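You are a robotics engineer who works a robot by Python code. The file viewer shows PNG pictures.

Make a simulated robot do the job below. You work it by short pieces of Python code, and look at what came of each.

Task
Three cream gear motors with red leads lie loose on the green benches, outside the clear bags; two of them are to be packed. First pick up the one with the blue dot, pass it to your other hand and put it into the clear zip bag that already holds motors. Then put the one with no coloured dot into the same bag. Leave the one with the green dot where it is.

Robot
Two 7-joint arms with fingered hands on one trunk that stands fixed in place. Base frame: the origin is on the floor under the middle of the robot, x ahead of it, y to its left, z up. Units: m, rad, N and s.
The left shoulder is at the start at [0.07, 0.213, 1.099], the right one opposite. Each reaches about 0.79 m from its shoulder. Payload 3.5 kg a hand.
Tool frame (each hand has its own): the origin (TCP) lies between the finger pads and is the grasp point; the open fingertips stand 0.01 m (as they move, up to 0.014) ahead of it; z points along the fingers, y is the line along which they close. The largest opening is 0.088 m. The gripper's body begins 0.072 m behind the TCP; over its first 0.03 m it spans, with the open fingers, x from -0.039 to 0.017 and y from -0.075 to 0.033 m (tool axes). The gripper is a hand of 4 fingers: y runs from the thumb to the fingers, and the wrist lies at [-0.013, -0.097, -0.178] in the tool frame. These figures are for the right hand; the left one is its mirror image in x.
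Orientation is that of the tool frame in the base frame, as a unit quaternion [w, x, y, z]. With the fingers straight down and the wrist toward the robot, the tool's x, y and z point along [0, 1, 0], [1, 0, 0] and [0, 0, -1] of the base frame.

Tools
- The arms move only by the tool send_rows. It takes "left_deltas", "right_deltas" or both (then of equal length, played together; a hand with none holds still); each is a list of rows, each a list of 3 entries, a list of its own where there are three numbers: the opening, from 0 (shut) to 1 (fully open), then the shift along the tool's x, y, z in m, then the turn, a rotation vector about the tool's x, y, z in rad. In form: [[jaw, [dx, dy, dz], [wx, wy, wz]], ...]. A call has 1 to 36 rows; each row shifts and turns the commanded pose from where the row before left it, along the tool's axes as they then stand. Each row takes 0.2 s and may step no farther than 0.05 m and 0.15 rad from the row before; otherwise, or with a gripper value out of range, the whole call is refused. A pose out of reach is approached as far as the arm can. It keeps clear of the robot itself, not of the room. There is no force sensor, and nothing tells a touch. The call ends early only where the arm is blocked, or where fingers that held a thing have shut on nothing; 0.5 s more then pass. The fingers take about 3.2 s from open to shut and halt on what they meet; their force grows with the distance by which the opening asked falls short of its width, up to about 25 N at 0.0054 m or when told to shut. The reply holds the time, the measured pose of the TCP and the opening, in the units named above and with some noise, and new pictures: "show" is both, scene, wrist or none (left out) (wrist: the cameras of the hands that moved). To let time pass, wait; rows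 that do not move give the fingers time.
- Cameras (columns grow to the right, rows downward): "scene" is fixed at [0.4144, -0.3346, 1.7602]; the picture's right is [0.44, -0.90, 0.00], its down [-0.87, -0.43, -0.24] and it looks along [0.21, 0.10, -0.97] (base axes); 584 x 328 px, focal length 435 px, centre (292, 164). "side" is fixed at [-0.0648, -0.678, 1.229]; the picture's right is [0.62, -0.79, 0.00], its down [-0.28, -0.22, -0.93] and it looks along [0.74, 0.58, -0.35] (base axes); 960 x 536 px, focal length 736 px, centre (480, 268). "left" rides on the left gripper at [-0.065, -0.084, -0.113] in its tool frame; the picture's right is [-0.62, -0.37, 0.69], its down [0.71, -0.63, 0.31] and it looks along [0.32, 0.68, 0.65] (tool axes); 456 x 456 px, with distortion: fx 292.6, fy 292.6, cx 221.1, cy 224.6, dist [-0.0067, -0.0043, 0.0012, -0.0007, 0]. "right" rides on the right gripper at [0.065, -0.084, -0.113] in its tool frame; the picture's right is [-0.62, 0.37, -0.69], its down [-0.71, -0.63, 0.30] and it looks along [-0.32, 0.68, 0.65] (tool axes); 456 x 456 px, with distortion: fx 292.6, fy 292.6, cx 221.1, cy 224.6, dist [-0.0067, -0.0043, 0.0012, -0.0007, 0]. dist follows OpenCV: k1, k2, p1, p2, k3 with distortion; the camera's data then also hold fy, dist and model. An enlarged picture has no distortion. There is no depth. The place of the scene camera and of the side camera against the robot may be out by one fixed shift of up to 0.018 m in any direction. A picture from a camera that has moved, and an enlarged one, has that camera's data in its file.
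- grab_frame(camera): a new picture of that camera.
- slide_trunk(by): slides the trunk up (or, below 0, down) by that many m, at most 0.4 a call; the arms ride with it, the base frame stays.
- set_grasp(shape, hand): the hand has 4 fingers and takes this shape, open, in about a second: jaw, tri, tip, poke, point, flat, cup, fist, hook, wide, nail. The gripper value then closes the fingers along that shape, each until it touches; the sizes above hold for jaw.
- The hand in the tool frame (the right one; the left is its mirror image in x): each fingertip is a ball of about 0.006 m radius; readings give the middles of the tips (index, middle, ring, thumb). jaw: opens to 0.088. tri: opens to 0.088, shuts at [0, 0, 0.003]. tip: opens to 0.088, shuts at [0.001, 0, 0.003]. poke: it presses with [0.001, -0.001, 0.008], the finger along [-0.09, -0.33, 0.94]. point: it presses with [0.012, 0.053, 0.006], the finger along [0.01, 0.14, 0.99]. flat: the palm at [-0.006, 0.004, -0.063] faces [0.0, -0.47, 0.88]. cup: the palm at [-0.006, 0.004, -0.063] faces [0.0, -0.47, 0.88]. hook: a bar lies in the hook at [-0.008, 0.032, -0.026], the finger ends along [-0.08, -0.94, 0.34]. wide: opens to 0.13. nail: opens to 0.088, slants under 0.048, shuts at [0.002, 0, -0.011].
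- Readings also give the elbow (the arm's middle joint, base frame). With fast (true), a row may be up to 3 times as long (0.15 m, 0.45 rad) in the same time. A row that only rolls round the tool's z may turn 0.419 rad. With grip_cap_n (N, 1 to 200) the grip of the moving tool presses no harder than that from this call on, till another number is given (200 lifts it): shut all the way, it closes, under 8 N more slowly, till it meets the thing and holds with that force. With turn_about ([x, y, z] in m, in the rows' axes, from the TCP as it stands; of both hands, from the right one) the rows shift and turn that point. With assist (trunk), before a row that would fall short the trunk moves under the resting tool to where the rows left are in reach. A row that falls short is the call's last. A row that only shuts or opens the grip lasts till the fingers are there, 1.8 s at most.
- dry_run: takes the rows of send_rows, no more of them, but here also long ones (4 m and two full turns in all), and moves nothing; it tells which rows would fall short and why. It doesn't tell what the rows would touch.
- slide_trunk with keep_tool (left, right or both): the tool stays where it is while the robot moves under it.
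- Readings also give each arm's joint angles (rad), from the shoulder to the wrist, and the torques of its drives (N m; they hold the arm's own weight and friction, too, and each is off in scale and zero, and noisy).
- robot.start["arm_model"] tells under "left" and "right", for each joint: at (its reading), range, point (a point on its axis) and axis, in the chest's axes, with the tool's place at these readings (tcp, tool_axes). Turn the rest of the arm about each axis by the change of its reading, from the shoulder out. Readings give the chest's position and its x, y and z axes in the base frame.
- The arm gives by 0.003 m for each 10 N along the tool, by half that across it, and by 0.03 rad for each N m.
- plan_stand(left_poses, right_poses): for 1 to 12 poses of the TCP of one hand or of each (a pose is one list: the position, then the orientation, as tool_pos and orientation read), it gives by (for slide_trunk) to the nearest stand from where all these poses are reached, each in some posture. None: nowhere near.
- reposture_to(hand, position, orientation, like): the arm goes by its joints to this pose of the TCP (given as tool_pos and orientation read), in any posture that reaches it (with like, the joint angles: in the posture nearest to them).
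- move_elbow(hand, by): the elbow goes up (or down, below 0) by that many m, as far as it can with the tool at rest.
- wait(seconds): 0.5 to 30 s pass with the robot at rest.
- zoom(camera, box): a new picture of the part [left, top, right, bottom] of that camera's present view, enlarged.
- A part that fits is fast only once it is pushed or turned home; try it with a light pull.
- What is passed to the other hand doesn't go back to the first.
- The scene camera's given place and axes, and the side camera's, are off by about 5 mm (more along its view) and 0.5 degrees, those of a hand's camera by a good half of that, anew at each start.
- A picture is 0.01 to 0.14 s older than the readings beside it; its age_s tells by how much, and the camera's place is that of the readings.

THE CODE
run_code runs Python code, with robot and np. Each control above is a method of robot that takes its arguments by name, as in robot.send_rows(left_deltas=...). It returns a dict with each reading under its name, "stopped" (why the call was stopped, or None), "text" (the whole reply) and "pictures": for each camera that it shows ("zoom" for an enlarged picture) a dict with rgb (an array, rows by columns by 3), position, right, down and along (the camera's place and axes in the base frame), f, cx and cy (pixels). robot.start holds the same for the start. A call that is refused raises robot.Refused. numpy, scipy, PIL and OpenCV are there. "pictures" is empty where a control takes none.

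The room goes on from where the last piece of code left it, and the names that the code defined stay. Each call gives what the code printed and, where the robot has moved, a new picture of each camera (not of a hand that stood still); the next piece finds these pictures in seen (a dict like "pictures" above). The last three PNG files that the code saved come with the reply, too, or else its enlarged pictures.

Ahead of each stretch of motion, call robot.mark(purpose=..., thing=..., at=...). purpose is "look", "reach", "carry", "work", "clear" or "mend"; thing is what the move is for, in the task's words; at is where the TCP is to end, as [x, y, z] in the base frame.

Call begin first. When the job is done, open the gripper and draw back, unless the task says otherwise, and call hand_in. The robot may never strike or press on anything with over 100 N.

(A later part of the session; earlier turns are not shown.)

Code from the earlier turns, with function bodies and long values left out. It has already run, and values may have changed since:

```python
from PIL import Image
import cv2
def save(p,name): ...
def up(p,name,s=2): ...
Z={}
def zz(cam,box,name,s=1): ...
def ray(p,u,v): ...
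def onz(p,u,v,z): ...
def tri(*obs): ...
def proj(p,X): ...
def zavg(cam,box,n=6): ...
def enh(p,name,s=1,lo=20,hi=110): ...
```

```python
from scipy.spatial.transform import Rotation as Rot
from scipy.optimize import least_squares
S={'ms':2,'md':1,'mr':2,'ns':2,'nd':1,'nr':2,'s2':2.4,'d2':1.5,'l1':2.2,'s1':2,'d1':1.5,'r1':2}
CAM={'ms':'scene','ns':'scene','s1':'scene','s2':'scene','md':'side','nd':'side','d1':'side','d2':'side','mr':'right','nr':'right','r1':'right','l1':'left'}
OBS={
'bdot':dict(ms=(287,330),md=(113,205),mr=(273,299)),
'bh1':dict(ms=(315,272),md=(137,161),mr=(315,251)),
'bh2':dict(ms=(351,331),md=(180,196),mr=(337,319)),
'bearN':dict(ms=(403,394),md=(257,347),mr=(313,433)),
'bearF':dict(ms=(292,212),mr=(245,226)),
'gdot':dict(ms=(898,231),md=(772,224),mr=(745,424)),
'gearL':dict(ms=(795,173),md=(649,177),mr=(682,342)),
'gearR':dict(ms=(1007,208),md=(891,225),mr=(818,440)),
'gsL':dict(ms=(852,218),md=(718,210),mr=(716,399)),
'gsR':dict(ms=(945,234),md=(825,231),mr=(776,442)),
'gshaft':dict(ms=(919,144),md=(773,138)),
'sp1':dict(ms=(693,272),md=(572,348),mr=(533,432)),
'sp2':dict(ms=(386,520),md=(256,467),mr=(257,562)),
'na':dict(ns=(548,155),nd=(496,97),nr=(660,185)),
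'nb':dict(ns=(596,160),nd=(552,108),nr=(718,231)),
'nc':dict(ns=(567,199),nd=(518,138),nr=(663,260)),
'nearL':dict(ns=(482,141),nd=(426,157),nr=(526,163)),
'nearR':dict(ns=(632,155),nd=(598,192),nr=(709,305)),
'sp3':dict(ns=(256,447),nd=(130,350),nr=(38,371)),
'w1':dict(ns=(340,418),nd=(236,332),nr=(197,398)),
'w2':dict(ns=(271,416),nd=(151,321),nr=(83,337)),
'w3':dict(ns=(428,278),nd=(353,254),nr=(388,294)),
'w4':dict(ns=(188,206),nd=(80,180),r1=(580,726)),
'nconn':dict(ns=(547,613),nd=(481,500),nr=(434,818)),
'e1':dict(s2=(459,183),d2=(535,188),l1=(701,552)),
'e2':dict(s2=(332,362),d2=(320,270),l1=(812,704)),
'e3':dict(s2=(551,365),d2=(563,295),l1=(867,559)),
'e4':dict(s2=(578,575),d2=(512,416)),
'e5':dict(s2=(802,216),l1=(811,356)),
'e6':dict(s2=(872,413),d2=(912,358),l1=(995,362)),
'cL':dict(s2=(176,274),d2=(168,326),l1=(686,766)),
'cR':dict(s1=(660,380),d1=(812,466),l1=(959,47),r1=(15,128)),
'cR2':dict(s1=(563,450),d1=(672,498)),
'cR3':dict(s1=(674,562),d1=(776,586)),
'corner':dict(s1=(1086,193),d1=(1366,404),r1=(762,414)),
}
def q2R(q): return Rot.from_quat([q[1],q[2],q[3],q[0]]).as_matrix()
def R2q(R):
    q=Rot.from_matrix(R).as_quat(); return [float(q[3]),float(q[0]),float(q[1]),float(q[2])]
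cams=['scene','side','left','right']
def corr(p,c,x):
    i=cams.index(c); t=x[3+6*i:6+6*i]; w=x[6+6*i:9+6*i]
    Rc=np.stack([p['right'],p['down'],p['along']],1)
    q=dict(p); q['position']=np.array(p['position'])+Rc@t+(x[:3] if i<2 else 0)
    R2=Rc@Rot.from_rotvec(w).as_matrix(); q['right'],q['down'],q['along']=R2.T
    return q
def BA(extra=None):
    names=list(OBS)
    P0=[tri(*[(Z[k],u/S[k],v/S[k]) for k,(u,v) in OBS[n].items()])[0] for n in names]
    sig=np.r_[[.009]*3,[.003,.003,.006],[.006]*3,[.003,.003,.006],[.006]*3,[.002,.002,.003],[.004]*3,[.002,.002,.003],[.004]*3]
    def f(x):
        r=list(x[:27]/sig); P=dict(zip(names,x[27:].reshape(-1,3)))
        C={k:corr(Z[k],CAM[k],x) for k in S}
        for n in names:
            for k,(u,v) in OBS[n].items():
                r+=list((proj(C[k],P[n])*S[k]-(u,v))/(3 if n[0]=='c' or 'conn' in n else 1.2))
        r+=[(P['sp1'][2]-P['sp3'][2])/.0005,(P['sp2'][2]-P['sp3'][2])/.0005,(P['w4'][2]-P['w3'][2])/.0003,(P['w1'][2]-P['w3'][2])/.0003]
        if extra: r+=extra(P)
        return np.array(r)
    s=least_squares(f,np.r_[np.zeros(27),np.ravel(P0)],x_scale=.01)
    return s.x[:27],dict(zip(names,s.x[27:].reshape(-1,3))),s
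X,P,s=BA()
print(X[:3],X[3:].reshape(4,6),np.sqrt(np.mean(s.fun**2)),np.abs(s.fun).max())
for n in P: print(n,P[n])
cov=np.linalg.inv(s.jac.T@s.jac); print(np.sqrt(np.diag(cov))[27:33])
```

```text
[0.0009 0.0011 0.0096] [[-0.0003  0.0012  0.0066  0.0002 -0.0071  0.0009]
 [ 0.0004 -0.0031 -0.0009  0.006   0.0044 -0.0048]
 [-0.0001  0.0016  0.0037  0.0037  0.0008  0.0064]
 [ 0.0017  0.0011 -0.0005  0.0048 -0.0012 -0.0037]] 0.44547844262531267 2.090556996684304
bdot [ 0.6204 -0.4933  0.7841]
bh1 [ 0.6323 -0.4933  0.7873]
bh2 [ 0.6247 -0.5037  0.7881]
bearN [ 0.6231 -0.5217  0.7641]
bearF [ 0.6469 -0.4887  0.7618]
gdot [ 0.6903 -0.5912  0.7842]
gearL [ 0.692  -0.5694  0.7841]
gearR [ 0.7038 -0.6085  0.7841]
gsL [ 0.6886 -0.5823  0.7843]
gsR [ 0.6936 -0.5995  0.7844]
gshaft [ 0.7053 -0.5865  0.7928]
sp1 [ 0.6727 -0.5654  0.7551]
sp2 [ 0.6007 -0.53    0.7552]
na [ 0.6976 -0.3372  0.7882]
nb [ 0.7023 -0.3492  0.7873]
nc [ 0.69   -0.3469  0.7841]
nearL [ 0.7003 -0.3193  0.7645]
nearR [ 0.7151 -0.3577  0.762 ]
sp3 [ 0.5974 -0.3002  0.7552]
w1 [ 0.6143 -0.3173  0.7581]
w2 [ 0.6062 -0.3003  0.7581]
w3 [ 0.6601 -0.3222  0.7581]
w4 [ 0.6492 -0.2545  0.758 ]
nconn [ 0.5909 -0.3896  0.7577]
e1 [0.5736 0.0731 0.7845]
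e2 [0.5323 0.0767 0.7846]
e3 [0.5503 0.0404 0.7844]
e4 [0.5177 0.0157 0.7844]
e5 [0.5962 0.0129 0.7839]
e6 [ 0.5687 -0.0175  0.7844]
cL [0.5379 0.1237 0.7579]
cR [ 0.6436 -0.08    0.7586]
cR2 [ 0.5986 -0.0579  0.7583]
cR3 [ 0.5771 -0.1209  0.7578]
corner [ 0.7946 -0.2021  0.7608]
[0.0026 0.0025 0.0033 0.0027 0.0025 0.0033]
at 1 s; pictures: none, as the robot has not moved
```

```python
C={k:corr(Z[k],CAM[k],X) for k in S}
def dense(pts,n=30):
    pts=np.array(pts,float); return np.concatenate([np.linspace(a,b,n,endpoint=False) for a,b in zip(pts[:-1],pts[1:])]+[pts[-1:]])
ud=[(105,538),(150,510),(200,450),(235,405)]; ud2=[(630,478),(700,473),(800,452),(850,432),(900,412),(1000,398),(1100,396),(1200,405),(1280,413),(1366,404)]
us=dense([(140,600),(180,565),(230,543),(330,540),(440,540),(520,515),(600,487),(680,440),(720,400),(750,360),(790,322),(850,290),(900,279),(980,283),(1060,305)])
ur=dense([(0,158),(40,160),(150,160),(220,172),(300,195),(450,260),(600,345),(700,397),(762,414)])
def match(k,pt,k2,curve):
    best=None
    for c in curve:
        x,e=tri((C[k],pt[0]/S[k],pt[1]/S[k]),(C[k2],c[0]/S[k2],c[1]/S[k2]))
        if best is None or e[0]<best[1]: best=(x,e[0],c)
    return best
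for pt in ud+ud2: print(pt,'scene',match('d1',pt,'s1',us),'right',match('d1',pt,'r1',ur))
print('lower')
for pt in [(0,550),(120,598),(200,567),(300,570),(450,605),(600,598),(700,565),(800,490),(900,420),(1000,365),(1060,310),(1086,193),(930,162),(700,181),(560,165),(400,90),(240,0)]:
    print(pt,onz(C['s1'],pt[0]/2,pt[1]/2,.757))
```

```text
(105, 538) scene (array([0.4685, 0.066 , 0.7571]), 0.0001, array([144. , 596.5])) right (array([ 0.3171, -0.2611,  1.0036]), 0.085, array([  0., 158.]))
(150, 510) scene (array([0.4807, 0.0584, 0.7645]), 0.0001, array([169.3333, 574.3333])) right (array([ 0.3359, -0.2472,  0.9902]), 0.0802, array([  0., 158.]))
(200, 450) scene (array([0.4904, 0.043 , 0.7869]), 0.0, array([198.3333, 556.9333])) right (array([ 0.3535, -0.2358,  0.983 ]), 0.0728, array([  0., 158.]))
(235, 405) scene (array([0.4957, 0.0309, 0.8043]), 0.0001, array([218.3333, 548.1333])) right (array([ 0.3634, -0.2307,  0.9812]), 0.0673, array([  0., 158.]))
(630, 478) scene (array([ 0.5695, -0.0676,  0.7807]), 0.0001, array([541.3333, 507.5333])) right (array([ 0.5706, -0.103 ,  0.8018]), 0.0275, array([  0., 158.]))
(700, 473) scene (array([ 0.5852, -0.0826,  0.781 ]), 0.0002, array([592. , 489.8])) right (array([ 0.5963, -0.0951,  0.7851]), 0.0169, array([  0., 158.]))
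(800, 452) scene (array([ 0.6123, -0.1011,  0.7834]), 0.0001, array([664. , 449.4])) right (array([ 0.6113, -0.1031,  0.7845]), 0.0008, array([  0., 158.]))
(850, 432) scene (array([ 0.6281, -0.1088,  0.7866]), 0.0, array([698.6667, 421.3333])) right (array([ 0.6286, -0.1082,  0.7862]), 0.0001, array([ 84., 160.]))
(900, 412) scene (array([ 0.6477, -0.1137,  0.7876]), 0.0, array([732., 384.])) right (array([ 0.6477, -0.1134,  0.7875]), 0.0001, array([173.3333, 164.    ]))
(1000, 398) scene (array([ 0.6879, -0.1241,  0.7803]), 0.0001, array([802. , 315.6])) right (array([ 0.6823, -0.128 ,  0.7836]), 0.0002, array([330., 208.]))
(1100, 396) scene (array([ 0.7151, -0.1454,  0.7771]), 0.0002, array([878.3333, 283.7667])) right (array([ 0.7119, -0.1474,  0.7788]), 0.0003, array([465. , 268.5]))
(1200, 405) scene (array([ 0.7307, -0.1754,  0.777 ]), 0.0001, array([961.3333, 282.0667])) right (array([ 0.7405, -0.169 ,  0.7712]), 0.0001, array([585. , 336.5]))
(1280, 413) scene (array([ 0.7362, -0.203 ,  0.7805]), 0.0001, array([1028. ,  296.2])) right (array([ 0.7677, -0.1842,  0.7623]), 0.0, array([670. , 381.4]))
(1366, 404) scene (array([ 0.7399, -0.2239,  0.7889]), 0.0076, array([1060.,  305.])) right (array([ 0.7951, -0.2019,  0.7605]), 0.0002, array([762., 414.]))
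lower
(0, 550) [0.4592 0.1288 0.757 ]
(120, 598) [0.4637 0.0744 0.757 ]
(200, 567) [0.4894 0.0517 0.757 ]
(300, 570) [0.5065 0.0145 0.757 ]
(450, 605) [ 0.5209 -0.0476  0.757 ]
(600, 598) [ 0.5506 -0.1009  0.757 ]
(700, 565) [ 0.5808 -0.1309  0.757 ]
(800, 490) [ 0.6271 -0.1529  0.757 ]
(900, 420) [ 0.672  -0.1763  0.757 ]
(1000, 365) [ 0.7117 -0.2028  0.757 ]
(1060, 310) [ 0.7444 -0.2147  0.757 ]
(1086, 193) [ 0.7961 -0.2018  0.757 ]
(930, 162) [ 0.7794 -0.1365  0.757 ]
(700, 181) [ 0.7286 -0.0531  0.757 ]
(560, 165) [0.7087 0.0036 0.757 ]
(400, 90) [0.7085 0.0813 0.757 ]
(240, 0) [0.7144 0.1639 0.757 ]
at 1 s; pictures: none, as the robot has not moved
```

```python
Z['d3']=zavg('side',[300,315,420,382],8); S['d3']=1.5; CAM['d3']='side'
a=Z['d3']['avg']; g=a.mean(2); hp=g-cv2.GaussianBlur(g,(0,0),6)
Image.fromarray(np.clip(128+hp*14,0,255).astype(np.uint8)).resize((1440,804),Image.LANCZOS).save('d3hp.png')
up(Z['d3'],'d3.png',1.5)
Z['s3']=zavg('scene',[60,30,380,210],6); S['s3']=2; CAM['s3']='scene'
def topview(p,name,z=.757,xr=(.40,.85),yr=(.28,-.40),res=.0005,pts=(),gain=1.6):
    xs=np.arange(xr[1],xr[0],-res); ys=np.arange(yr[0],yr[1],-res)
    G=np.stack(list(np.meshgrid(xs,ys,indexing='ij'))+[np.full((len(xs),len(ys)),z)],-1)
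    uv=(proj(p,G)-.5).astype(np.float32)
    im=cv2.remap(np.clip(p['rgb']*gain,0,255).astype(np.uint8),uv[...,0],uv[...,1],cv2.INTER_CUBIC)
    px=lambda x,y:(int((yr[0]-y)/res),int((xr[1]-x)/res))
    for x in np.arange(.3,1,.05):
        cv2.line(im,px(x,yr[0]),px(x,yr[1]),(90,90,0),1); cv2.putText(im,'%.2f'%x,px(x,yr[0]),0,.45,(255,255,0))
    for y in np.arange(-.7,.4,.05):
        cv2.line(im,px(xr[0],y),px(xr[1],y),(90,90,0),1); cv2.putText(im,'%.2f'%y,px(xr[0]+.005,y),0,.45,(255,255,0))
    for q in pts: cv2.circle(im,px(q[0],q[1]),3,(255,0,255),-1)
    Image.fromarray(im).save(name)
C={k:corr(Z[k],CAM[k],X) for k in S}
lip=[match('d1',pt,'s1',us)[0] for pt in ud+ud2[:7]]
topview(C['s3'],'top.png',pts=lip)
```

```text
at 1 s; pictures: d3hp.png, d3.png, top.png
```

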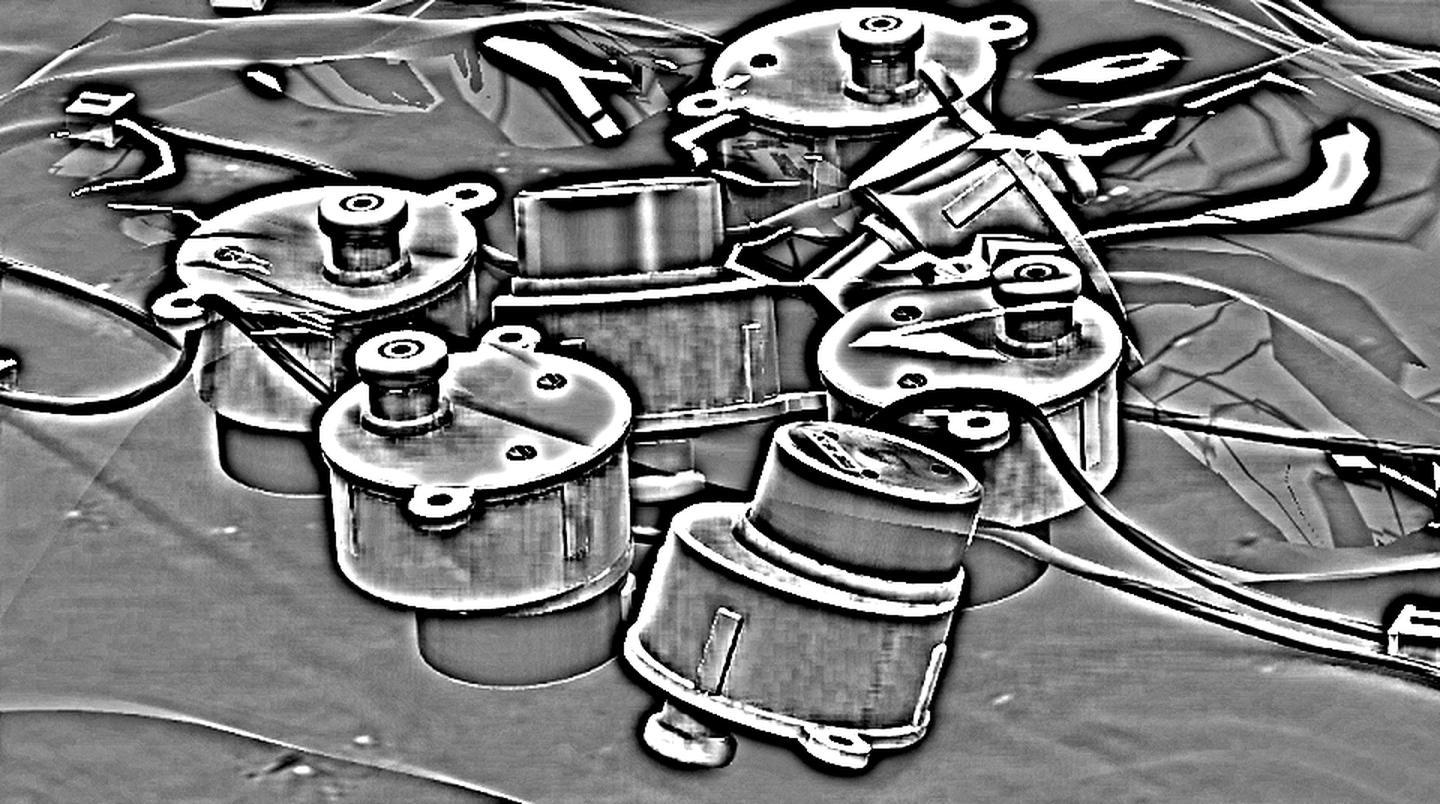

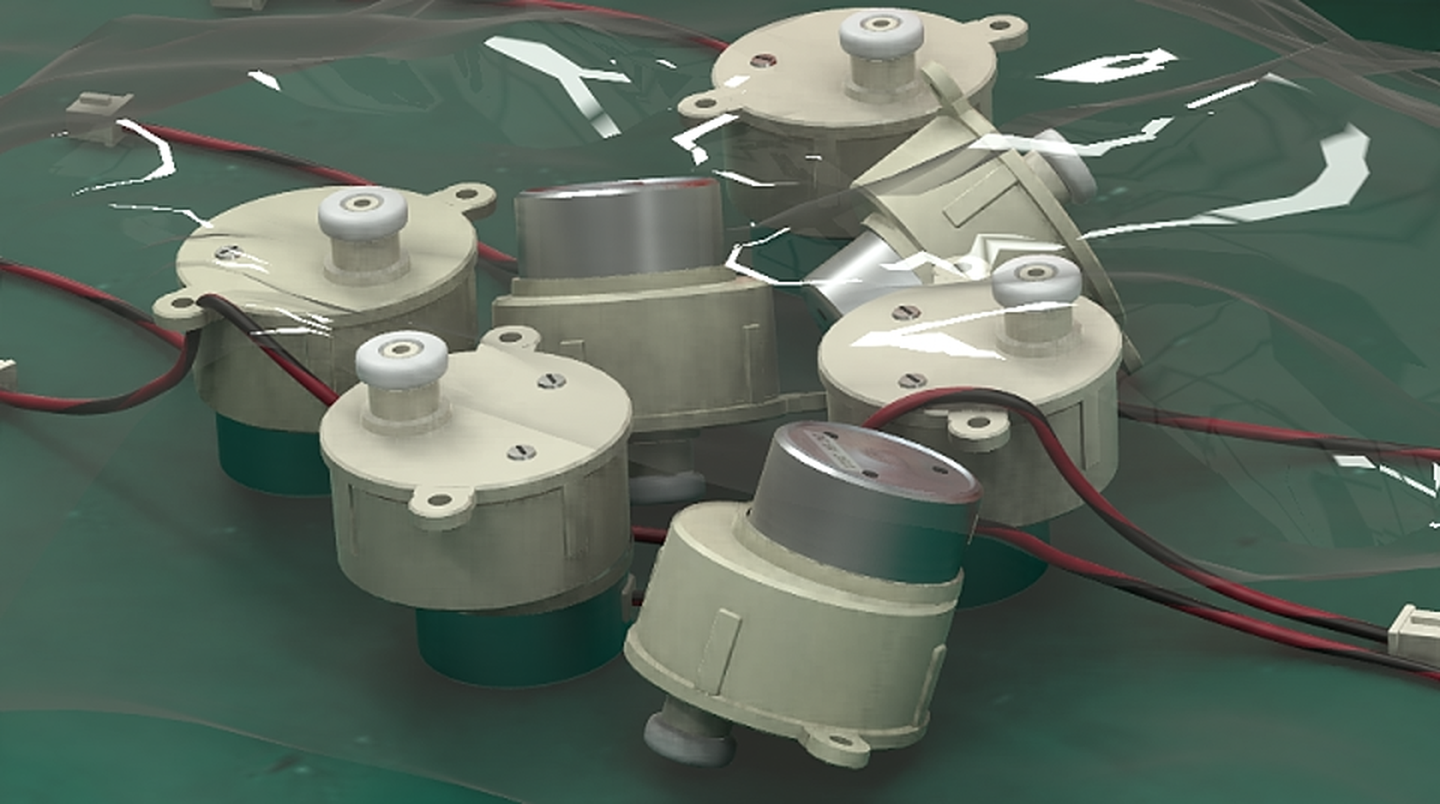

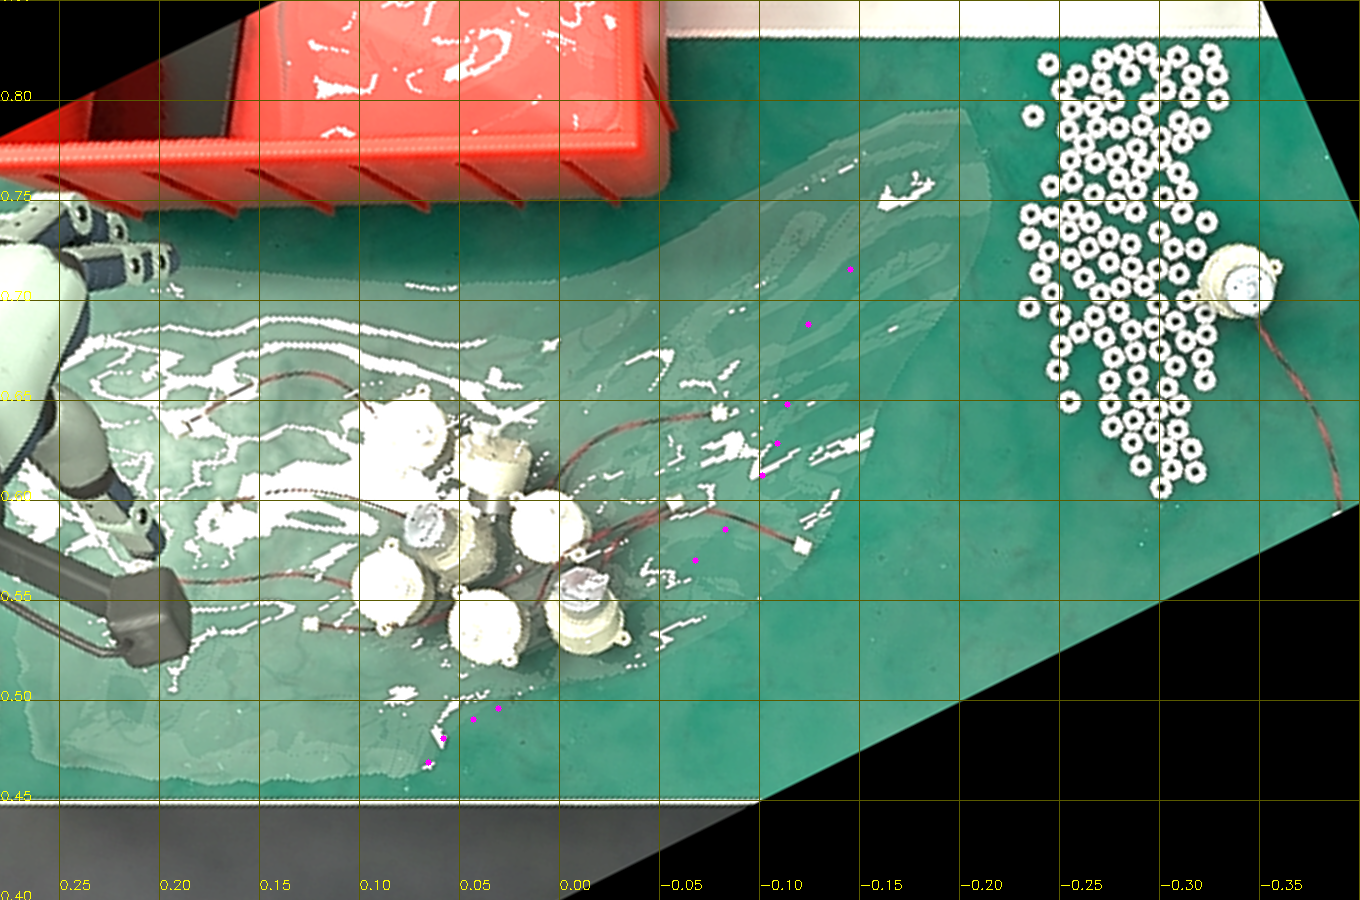

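```python
import time
a=Z['d1']['avg']
b=zavg('side',[260,270,600,420],6)['avg']
d=np.abs(a-b).max(2); print(d.max(),(d>25).sum())
for c in ['scene','side']:
    a=robot.start['pictures'][c]['rgb'].astype(float); b=robot.grab_frame(camera=c)['pictures'][c]['rgb'].astype(float)
    d=np.abs(a-b).max(2); print(c,d.max(),(d>40).sum())
    Image.fromarray(np.clip(d*4,0,255).astype(np.uint8)).save('diff_'+c+'.png')
p=zavg('side',[90,230,330,364],4); enh(p,'bag2',1.4,20,130)
print([m for m in dir(robot) if not m.startswith('_')])
```

```text
2.3333333333333286 0
scene 166.0 101
side 227.0 1643
['Refused', 'start']
at 1 s; pictures: diff_scene.png, diff_side.png, bag2.png
```

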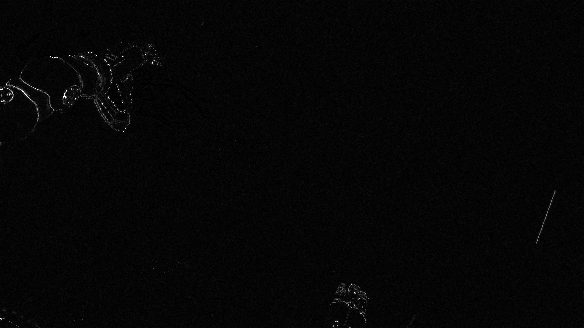

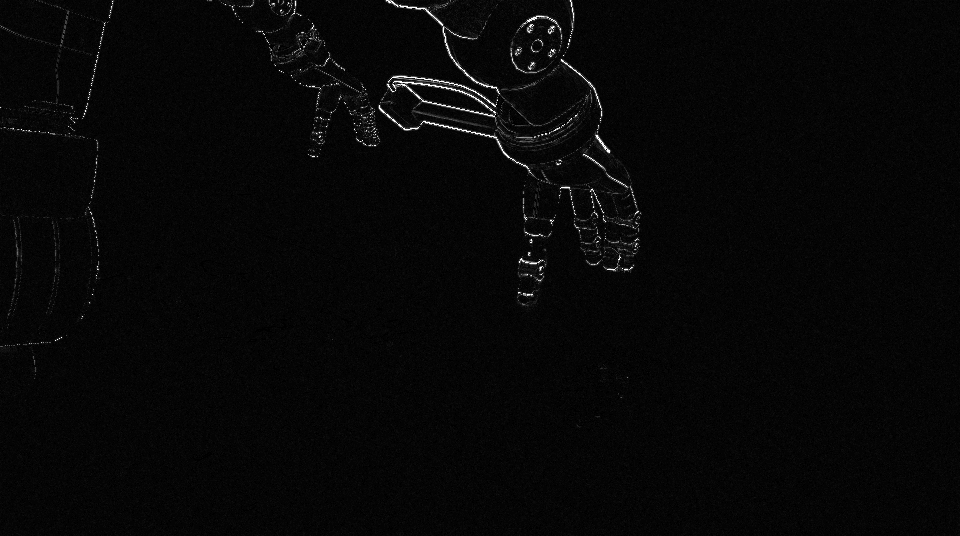

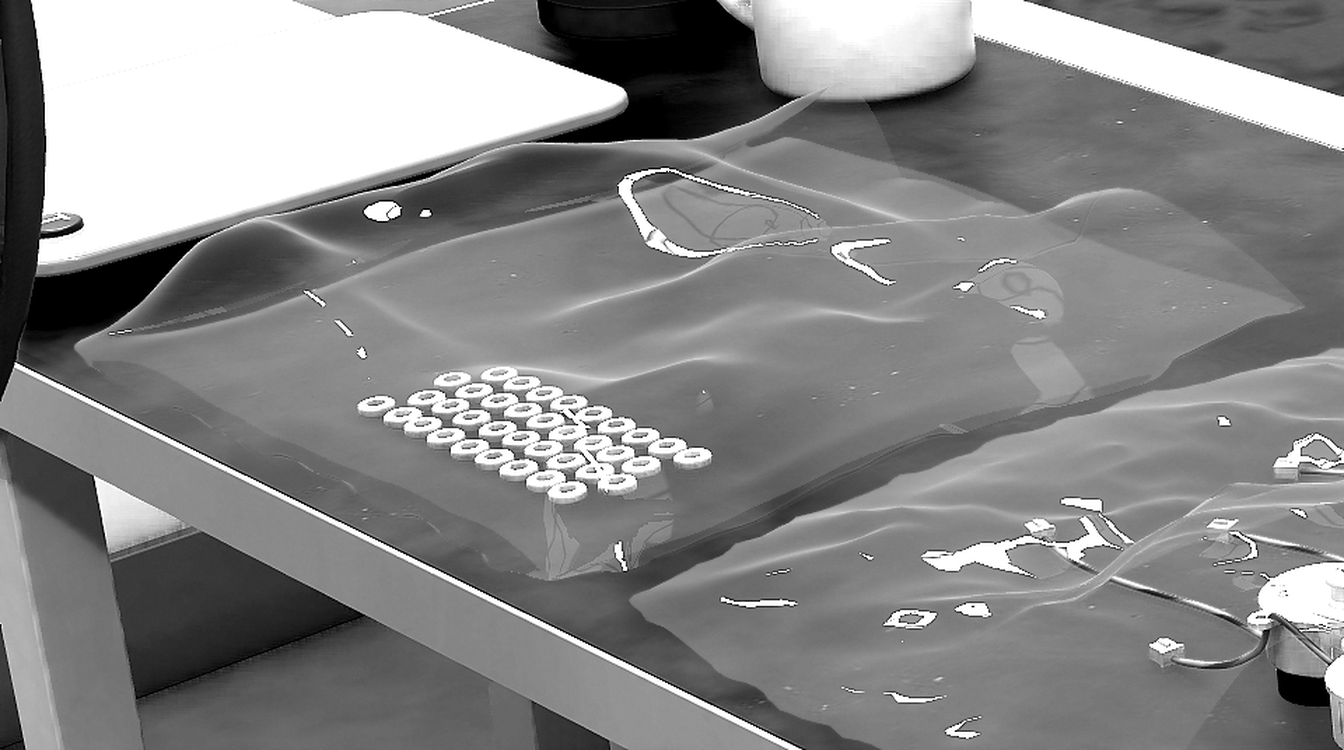

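```python
st=robot.start
def pose(r,h): return np.array(r[h+'_tool_pos'],float), q2R(r[h+'_orientation'])
def draw(p,pts,name,s=1,col=(255,0,255),lines=(),gain=1):
    im=cv2.resize(np.clip(p['rgb']*float(gain),0,255).astype(np.uint8),None,fx=s,fy=s,interpolation=cv2.INTER_CUBIC)
    for q in pts:
        u=proj(p,q)*s; cv2.circle(im,(int(u[0]),int(u[1])),3,col,-1)
    for L in lines:
        u=(proj(p,np.array(L))*s).astype(np.int32); cv2.polylines(im,[u],False,(255,255,0),1)
    Image.fromarray(im).save(name+'.png')
tp={}
for h in ['left','right']:
    t,R=pose(st,h); tp[h]=[t+R@np.array(f) for f in st[h+'_fingertips']]+[t,t+R@np.array([-.013*(1 if h=='right' else -1),-.097,-.178])]
p=corr(zavg('side',[370,40,680,320],2),'side',X); draw(p,tp['right'],'h1',1.5,gain=1.5); H1=p
p=corr(zavg('side',[220,0,420,170],2),'side',X); draw(p,tp['left'],'h2',1.5,gain=1.5); H2=p
p=corr(zavg('scene',[20,30,190,135],2),'scene',X); draw(p,tp['left'],'h3',2,gain=1.3); H3=p
```

```text
at 1 s; pictures: h1.png, h2.png, h3.png
```

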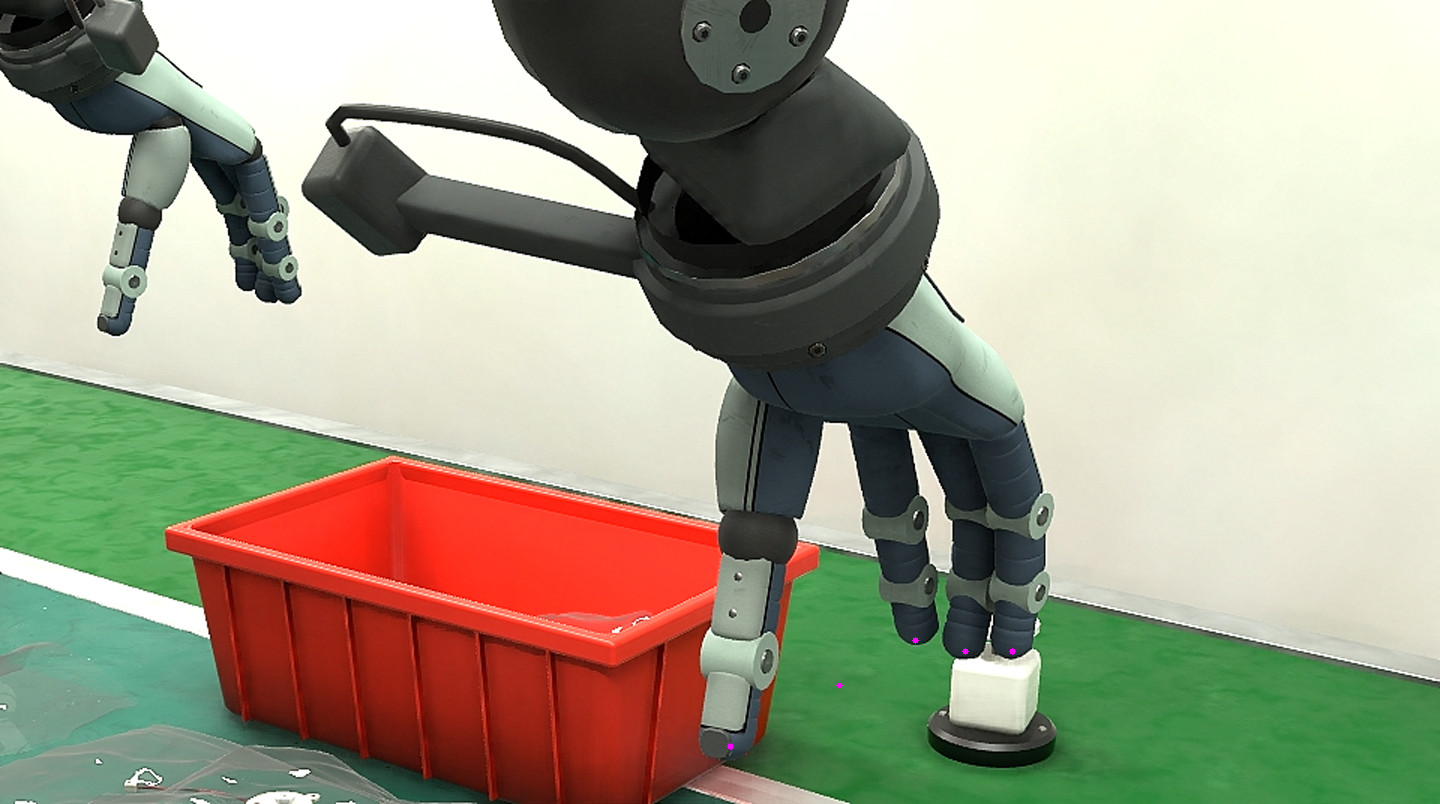

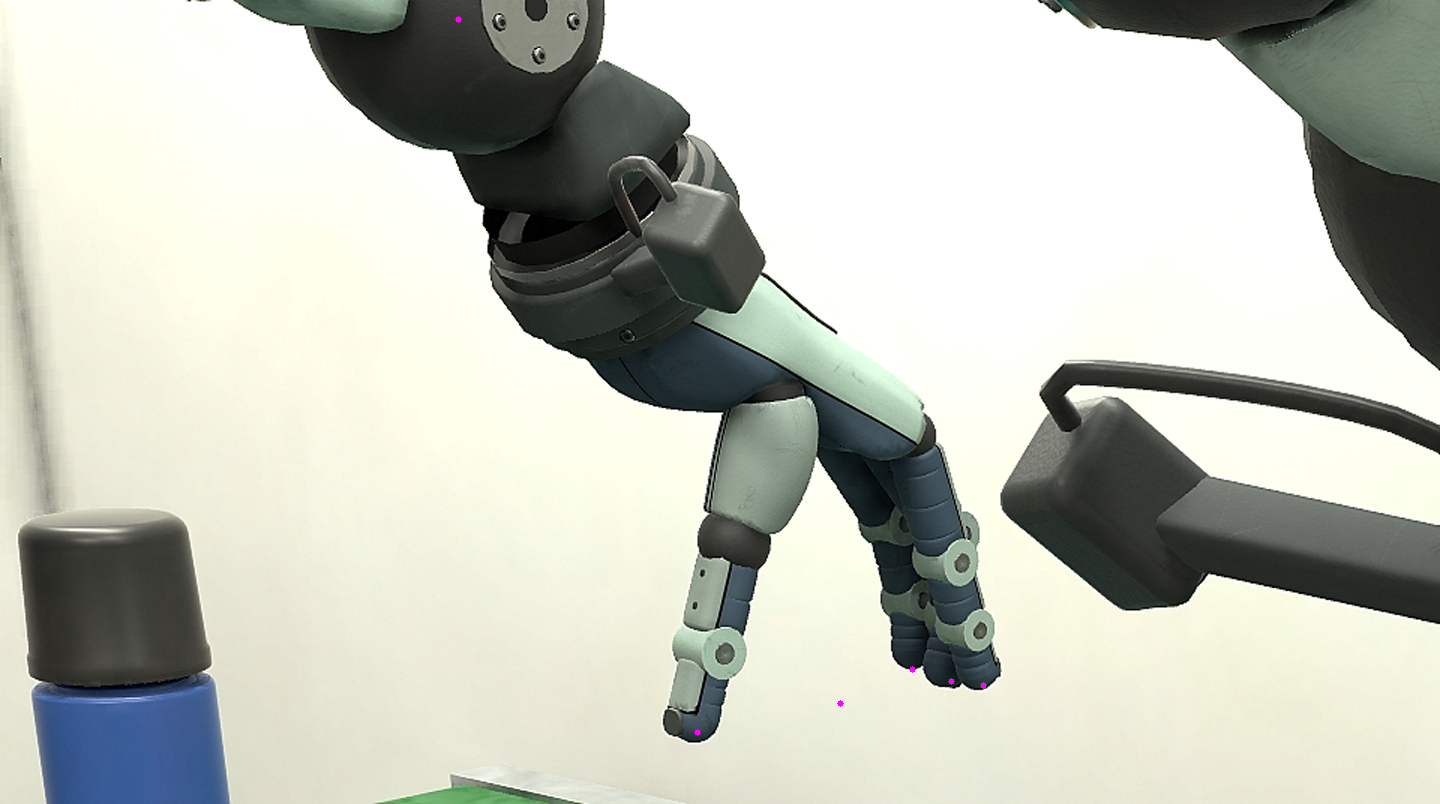

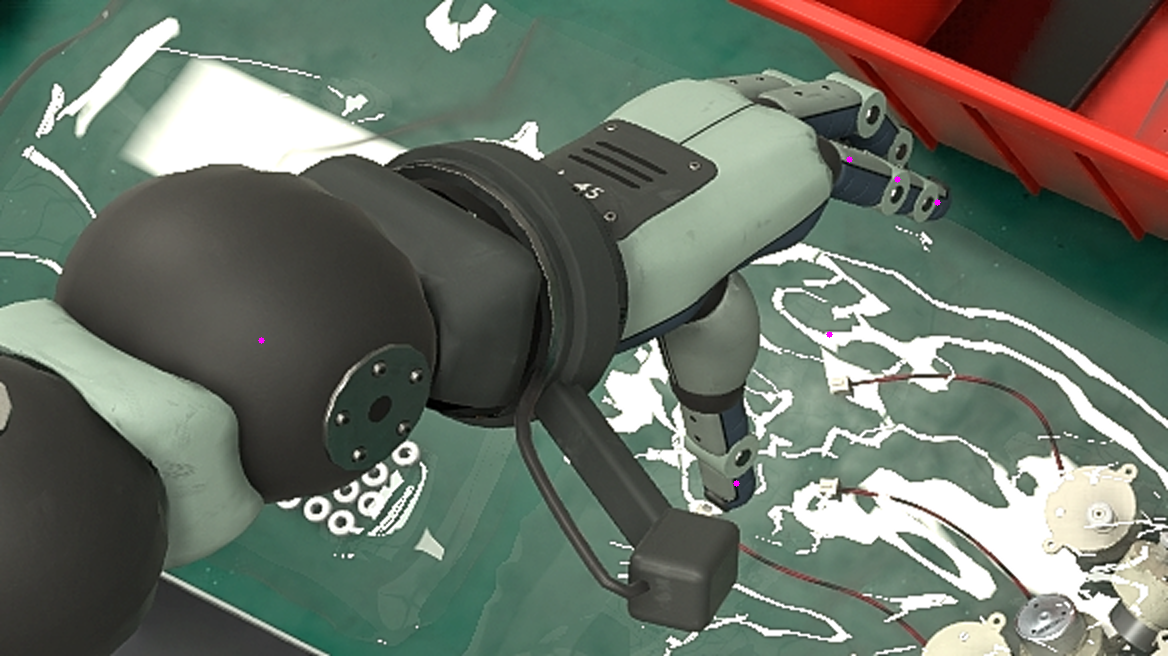

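```python
CT={}
for h in ['left','right']:
    t,R=pose(st,h); p=st['pictures'][h]; Rc=np.stack([p['right'],p['down'],p['along']],1)
    CT[h]=(R.T@(p['position']-t),R.T@Rc); print(h,CT[h])
def toolfrom(p,h):
    Rc=np.stack([p['right'],p['down'],p['along']],1); R=Rot.from_matrix(Rc@CT[h][1].T).as_matrix(); return p['position']-R@CT[h][0],R
now={}
for h in ['left','right']:
    L=[toolfrom(robot.grab_frame(camera=h)['pictures'][h],h) for i in range(6)]
    now[h]=(np.mean([l[0] for l in L],0),Rot.from_matrix([l[1] for l in L]).mean().as_matrix()); print(h,now[h],np.std([l[0] for l in L],0))
    t,R=now[h]; tp[h]=[t+R@np.array(f) for f in st[h+'_fingertips']]+[t]
Z['fr']=zavg('right',[110,170,350,410],2); Z['fl']=zavg('left',[100,170,340,410],2)
draw(corr(Z['fr'],'right',X),tp['right'],'fr',2,gain=2.2); draw(corr(Z['fl'],'left',X),tp['left'],'fl',2,gain=1.8)
```

```text
left (array([-0.0647, -0.0837, -0.1149]), array([[-0.6198,  0.7141,  0.3257],
       [-0.3668, -0.6305,  0.684 ],
       [ 0.6937,  0.3044,  0.6526]]))
right (array([ 0.0656, -0.0831, -0.1122]), array([[-0.6191, -0.7147, -0.3255],
       [ 0.3666, -0.6296,  0.6848],
       [-0.6944,  0.3047,  0.6518]]))
left (array([0.5834, 0.0481, 1.0506]), array([[-0.0001,  1.    , -0.0026],
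       [ 1.    ,  0.0001,  0.0025],
       [ 0.0025, -0.0026, -1.    ]])) [0. 0. 0.]
right (array([ 0.3749, -0.4179,  1.046 ]), array([[ 0.0001,  1.    , -0.0036],
       [ 1.    , -0.0001,  0.0039],
       [ 0.0039, -0.0036, -1.    ]])) [0. 0. 0.]
at 1 s; pictures: fr.png, fl.png
```

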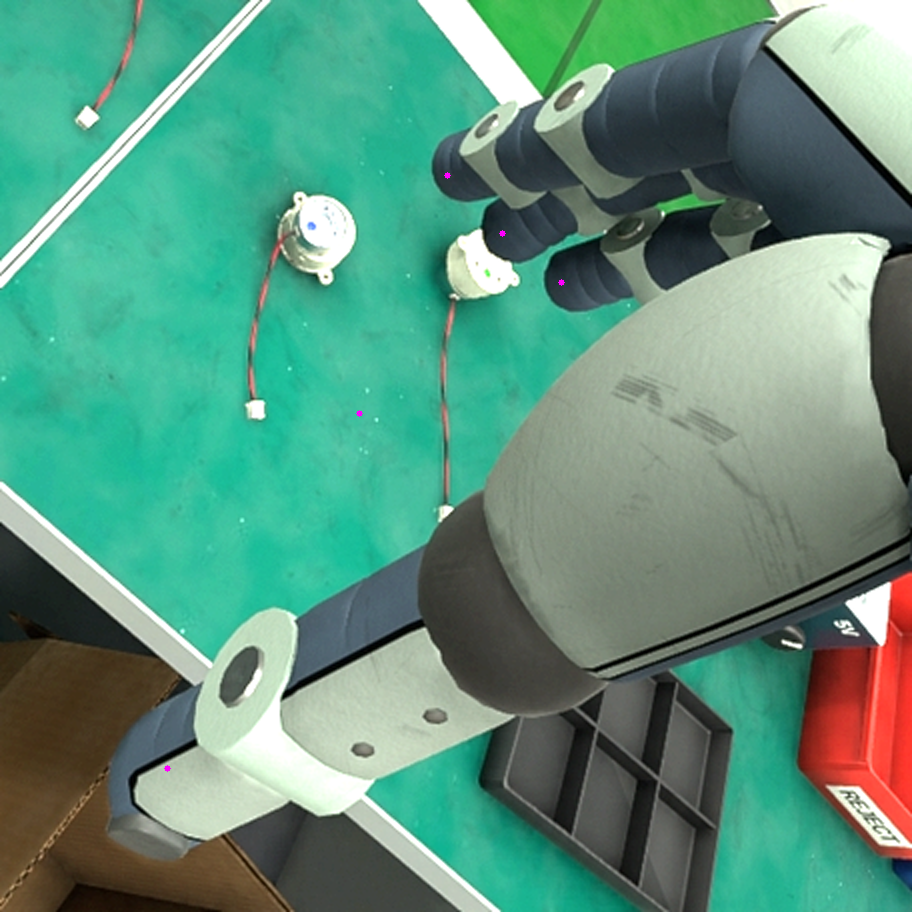

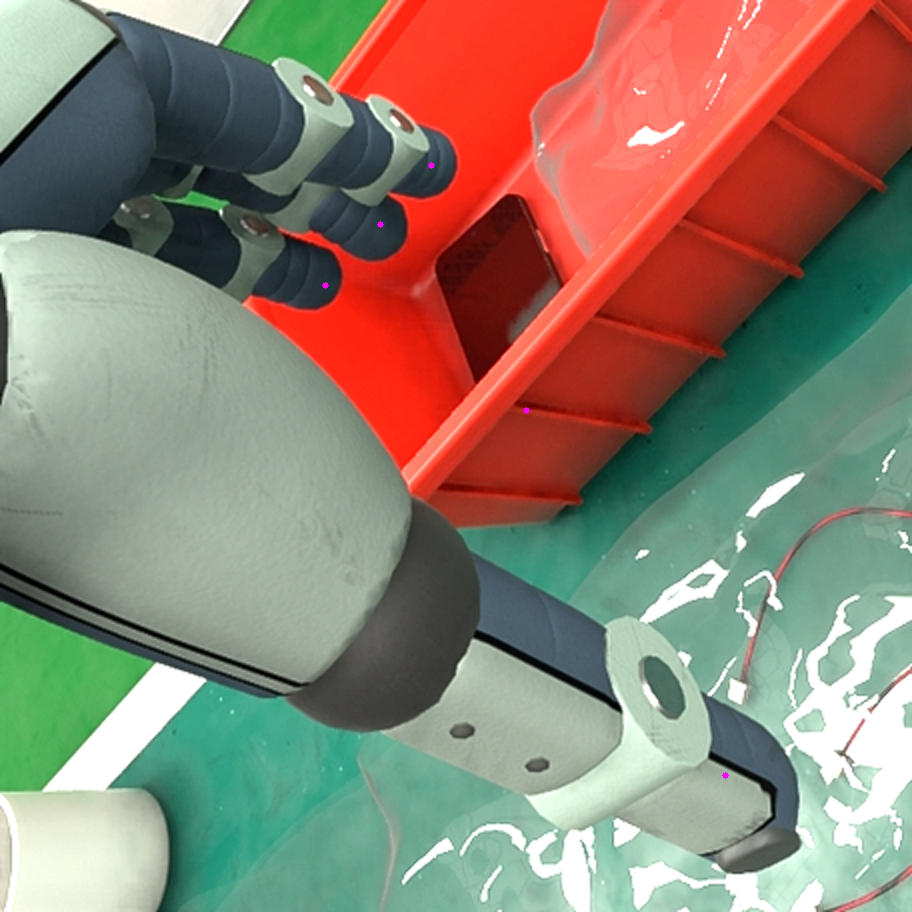

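```python
Z['h1']=zavg('side',[370,40,680,320],1); Z['h2']=zavg('side',[220,0,420,170],1); Z['h3']=zavg('scene',[20,30,190,135],1)
S.update(h1=1.5,h2=1.5,h3=2,fr=2,fl=2); CAM.update(h1='side',h2='side',h3='scene',fr='right',fl='left')
FT={'right':np.array([[.0053,.049,.002],[-.009,.050,.0027],[-.023,.050,0],[0,-.05,.0006]])}; FT['left']=FT['right']*[-1,1,1]
FO=[('fr','right',0,(465,168)),('fr','right',1,(514,230)),('fr','right',2,(577,279)),('fr','right',3,(170,778)),
('fl','left',0,(424,162)),('fl','left',1,(376,228)),('fl','left',2,(309,277)),('fl','left',3,(735,780)),
('h1','right',0,(915,620)),('h1','right',1,(966,636)),('h1','right',2,(1013,637)),('h1','right',3,(729,733)),
('h2','left',2,(912,648)),('h2','left',1,(945,666)),('h2','left',0,(979,668)),('h2','left',3,(696,718)),
('h3','left',0,(931,202)),('h3','left',3,(733,487))]
def BA2(sz):
    names=list(OBS)
    sig=np.r_[[.009]*3,[.003,.003,.006],[.006]*3,[.003,.003,.006],[.006]*3,[.002,.002,.003],[.004]*3,[.002,.002,.003],[.004]*3,sz]
    def f(x):
        r=list(x[:28]/sig); P=dict(zip(names,x[28:].reshape(-1,3)))
        C={k:corr(Z[k],CAM[k],x) for k in S}
        for n in names:
            for k,(u,v) in OBS[n].items():
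                r+=list((proj(C[k],P[n])*S[k]-(u,v))/(3 if n[0]=='c' or 'conn' in n else 1.0))
        r+=[(P['sp1'][2]-P['sp3'][2])/.0003,(P['sp2'][2]-P['sp3'][2])/.0003,(P['w4'][2]-P['w3'][2])/.0003,(P['w1'][2]-P['w3'][2])/.0003]
        for k,h,i,uv in FO:
            q=now[h][0]+now[h][1]@(FT[h][i]+[0,0,x[27]]); ppm=C[k]['f']*S[k]/((q-C[k]['position'])@C[k]['along'])
            r+=list((proj(C[k],q)*S[k]-uv)/ppm/.001)
        return np.array(r)
    s=least_squares(f,np.r_[X,0,np.ravel([P[n] for n in names])],x_scale=.01)
    return s.x[:27],dict(zip(names,s.x[28:].reshape(-1,3))),s
for sz in [.0003,.002]:
    X2,P2,s=BA2(sz); print(sz,s.x[27],X2[:3],P2['sp3'],P2['bdot'],s.fun[-38:].round(1))
X,P=X2,P2; C={k:corr(Z[k],CAM[k],X) for k in S}
print(X[3:].reshape(4,6))
for n in P: print(n,P[n])
AM=st['arm_model']
def fk(h,q,dz=0):
    m=AM[h]; R=np.eye(3); t=np.zeros(3); pts=[]
    for i in range(7):
        p=np.array(m['point'][i]); a=np.array(m['axis'][i]); Ri=Rot.from_rotvec(a/np.linalg.norm(a)*(q[i]-m['at'][i])).as_matrix()
        pts.append(R@p+t); t=R@(p-Ri@p)+t; R=R@Ri
    Cx=np.array(st['chest axes']).T; c=np.array(st['chest position'])+[0,0,dz]
    return c+Cx@(R@m['tcp']+t), Cx@R@np.array(m['tool_axes']).T, np.array([c+Cx@p for p in pts])
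for h in ['left','right']: print(fk(h,st[h+'_joint angles']))
```

```text
0.0003 -9.671313990575119e-05 [0.0019 0.0014 0.0074] [ 0.5987 -0.3002  0.7493] [ 0.6216 -0.4939  0.7784] [-0.2  0.2  0.1  0.2  0.3 -0.2 -0.3  0.5  0.8 -0.1 -0.   0.1 -0.6 -0.8
  0.5  0.2 -0.7  0.3  0.2  0.8 -0.6 -0.1 -0.5  0.1 -0.2 -0.8 -0.   1.
  0.4  0.2 -0.1  0.9 -0.  -0.2 -0.   0.4 -0.1 -0.6]
0.002 -0.0018459021305117682 [0.0019 0.0014 0.0089] [ 0.5988 -0.3001  0.751 ] [ 0.6218 -0.4938  0.7802] [-0.2  0.2  0.2  0.2  0.3 -0.2 -0.2  0.5  0.8 -0.  -0.1  0.  -0.6 -0.8
  0.4  0.1 -0.7  0.4  0.2  0.7 -0.6 -0.2 -0.5  0.1 -0.2 -0.8 -0.   1.
  0.3  0.2 -0.1  0.8 -0.  -0.2 -0.   0.4 -0.1 -0.5]
[[ 0.0001  0.0006  0.0065 -0.0005 -0.0072  0.0019]
 [-0.0001 -0.0027 -0.0019  0.0036  0.0052 -0.004 ]
 [-0.0005  0.002   0.0067  0.0045  0.003   0.0083]
 [ 0.001   0.001   0.0015  0.0033 -0.003  -0.0044]]
bdot [ 0.6218 -0.4938  0.7802]
bh1 [ 0.6337 -0.4938  0.7834]
bh2 [ 0.6261 -0.5043  0.7842]
bearN [ 0.6244 -0.5224  0.7601]
bearF [ 0.6484 -0.4893  0.7577]
gdot [ 0.6919 -0.5921  0.7801]
gearL [ 0.6936 -0.5703  0.78  ]
gearR [ 0.7054 -0.6095  0.7801]
gsL [ 0.6902 -0.5832  0.7802]
gsR [ 0.6952 -0.6004  0.7804]
gshaft [ 0.7069 -0.5874  0.7888]
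sp1 [ 0.6742 -0.5663  0.751 ]
sp2 [ 0.602  -0.5307  0.7512]
na [ 0.6996 -0.3373  0.7839]
nb [ 0.7042 -0.3493  0.783 ]
nc [ 0.6919 -0.347   0.7798]
nearL [ 0.7022 -0.3193  0.76  ]
nearR [ 0.7171 -0.3579  0.7575]
sp3 [ 0.5988 -0.3001  0.751 ]
w1 [ 0.6159 -0.3173  0.7538]
w2 [ 0.6077 -0.3001  0.7538]
w3 [ 0.6618 -0.3222  0.7537]
w4 [ 0.651  -0.2542  0.7536]
nconn [ 0.5923 -0.3898  0.7536]
e1 [0.5755 0.0748 0.7799]
e2 [0.534  0.0784 0.78  ]
e3 [0.5521 0.0419 0.7799]
e4 [0.5193 0.0172 0.78  ]
e5 [0.598  0.0141 0.7798]
e6 [ 0.5704 -0.0163  0.78  ]
cL [0.5397 0.1257 0.7531]
cR [ 0.6453 -0.0792  0.7544]
cR2 [ 0.6005 -0.0568  0.7537]
cR3 [ 0.5787 -0.1201  0.7534]
corner [ 0.7972 -0.2016  0.756 ]
(array([0.5804, 0.0493, 1.0553]), array([[ 0.0008,  1.    ,  0.0014],
       [ 1.    , -0.0007,  0.0004],
       [ 0.0004,  0.0014, -1.    ]]), array([[0.0701, 0.1454, 1.0996],
       [0.0701, 0.2129, 1.0995],
       [0.1148, 0.206 , 1.1756],
       [0.2401, 0.1754, 1.3396],
       [0.4198, 0.0639, 1.2675],
       [0.4833, 0.0619, 1.233 ],
       [0.5165, 0.0619, 1.1891]]))
(array([ 0.3731, -0.4169,  1.0477]), array([[-0.0003,  1.    ,  0.0015],
       [ 1.    ,  0.0003,  0.0027],
       [ 0.0027,  0.0015, -1.    ]]), array([[ 0.0701, -0.1454,  1.0996],
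       [ 0.0701, -0.2129,  1.0996],
       [ 0.094 , -0.2114,  1.1848],
       [ 0.1618, -0.234 ,  1.3807],
       [ 0.2184, -0.4181,  1.2675],
       [ 0.276 , -0.43  ,  1.2253],
       [ 0.3091, -0.4299,  1.1814]]))
at 1 s; pictures: 123_zoom.png, 124_zoom.png, 125_zoom.png
```

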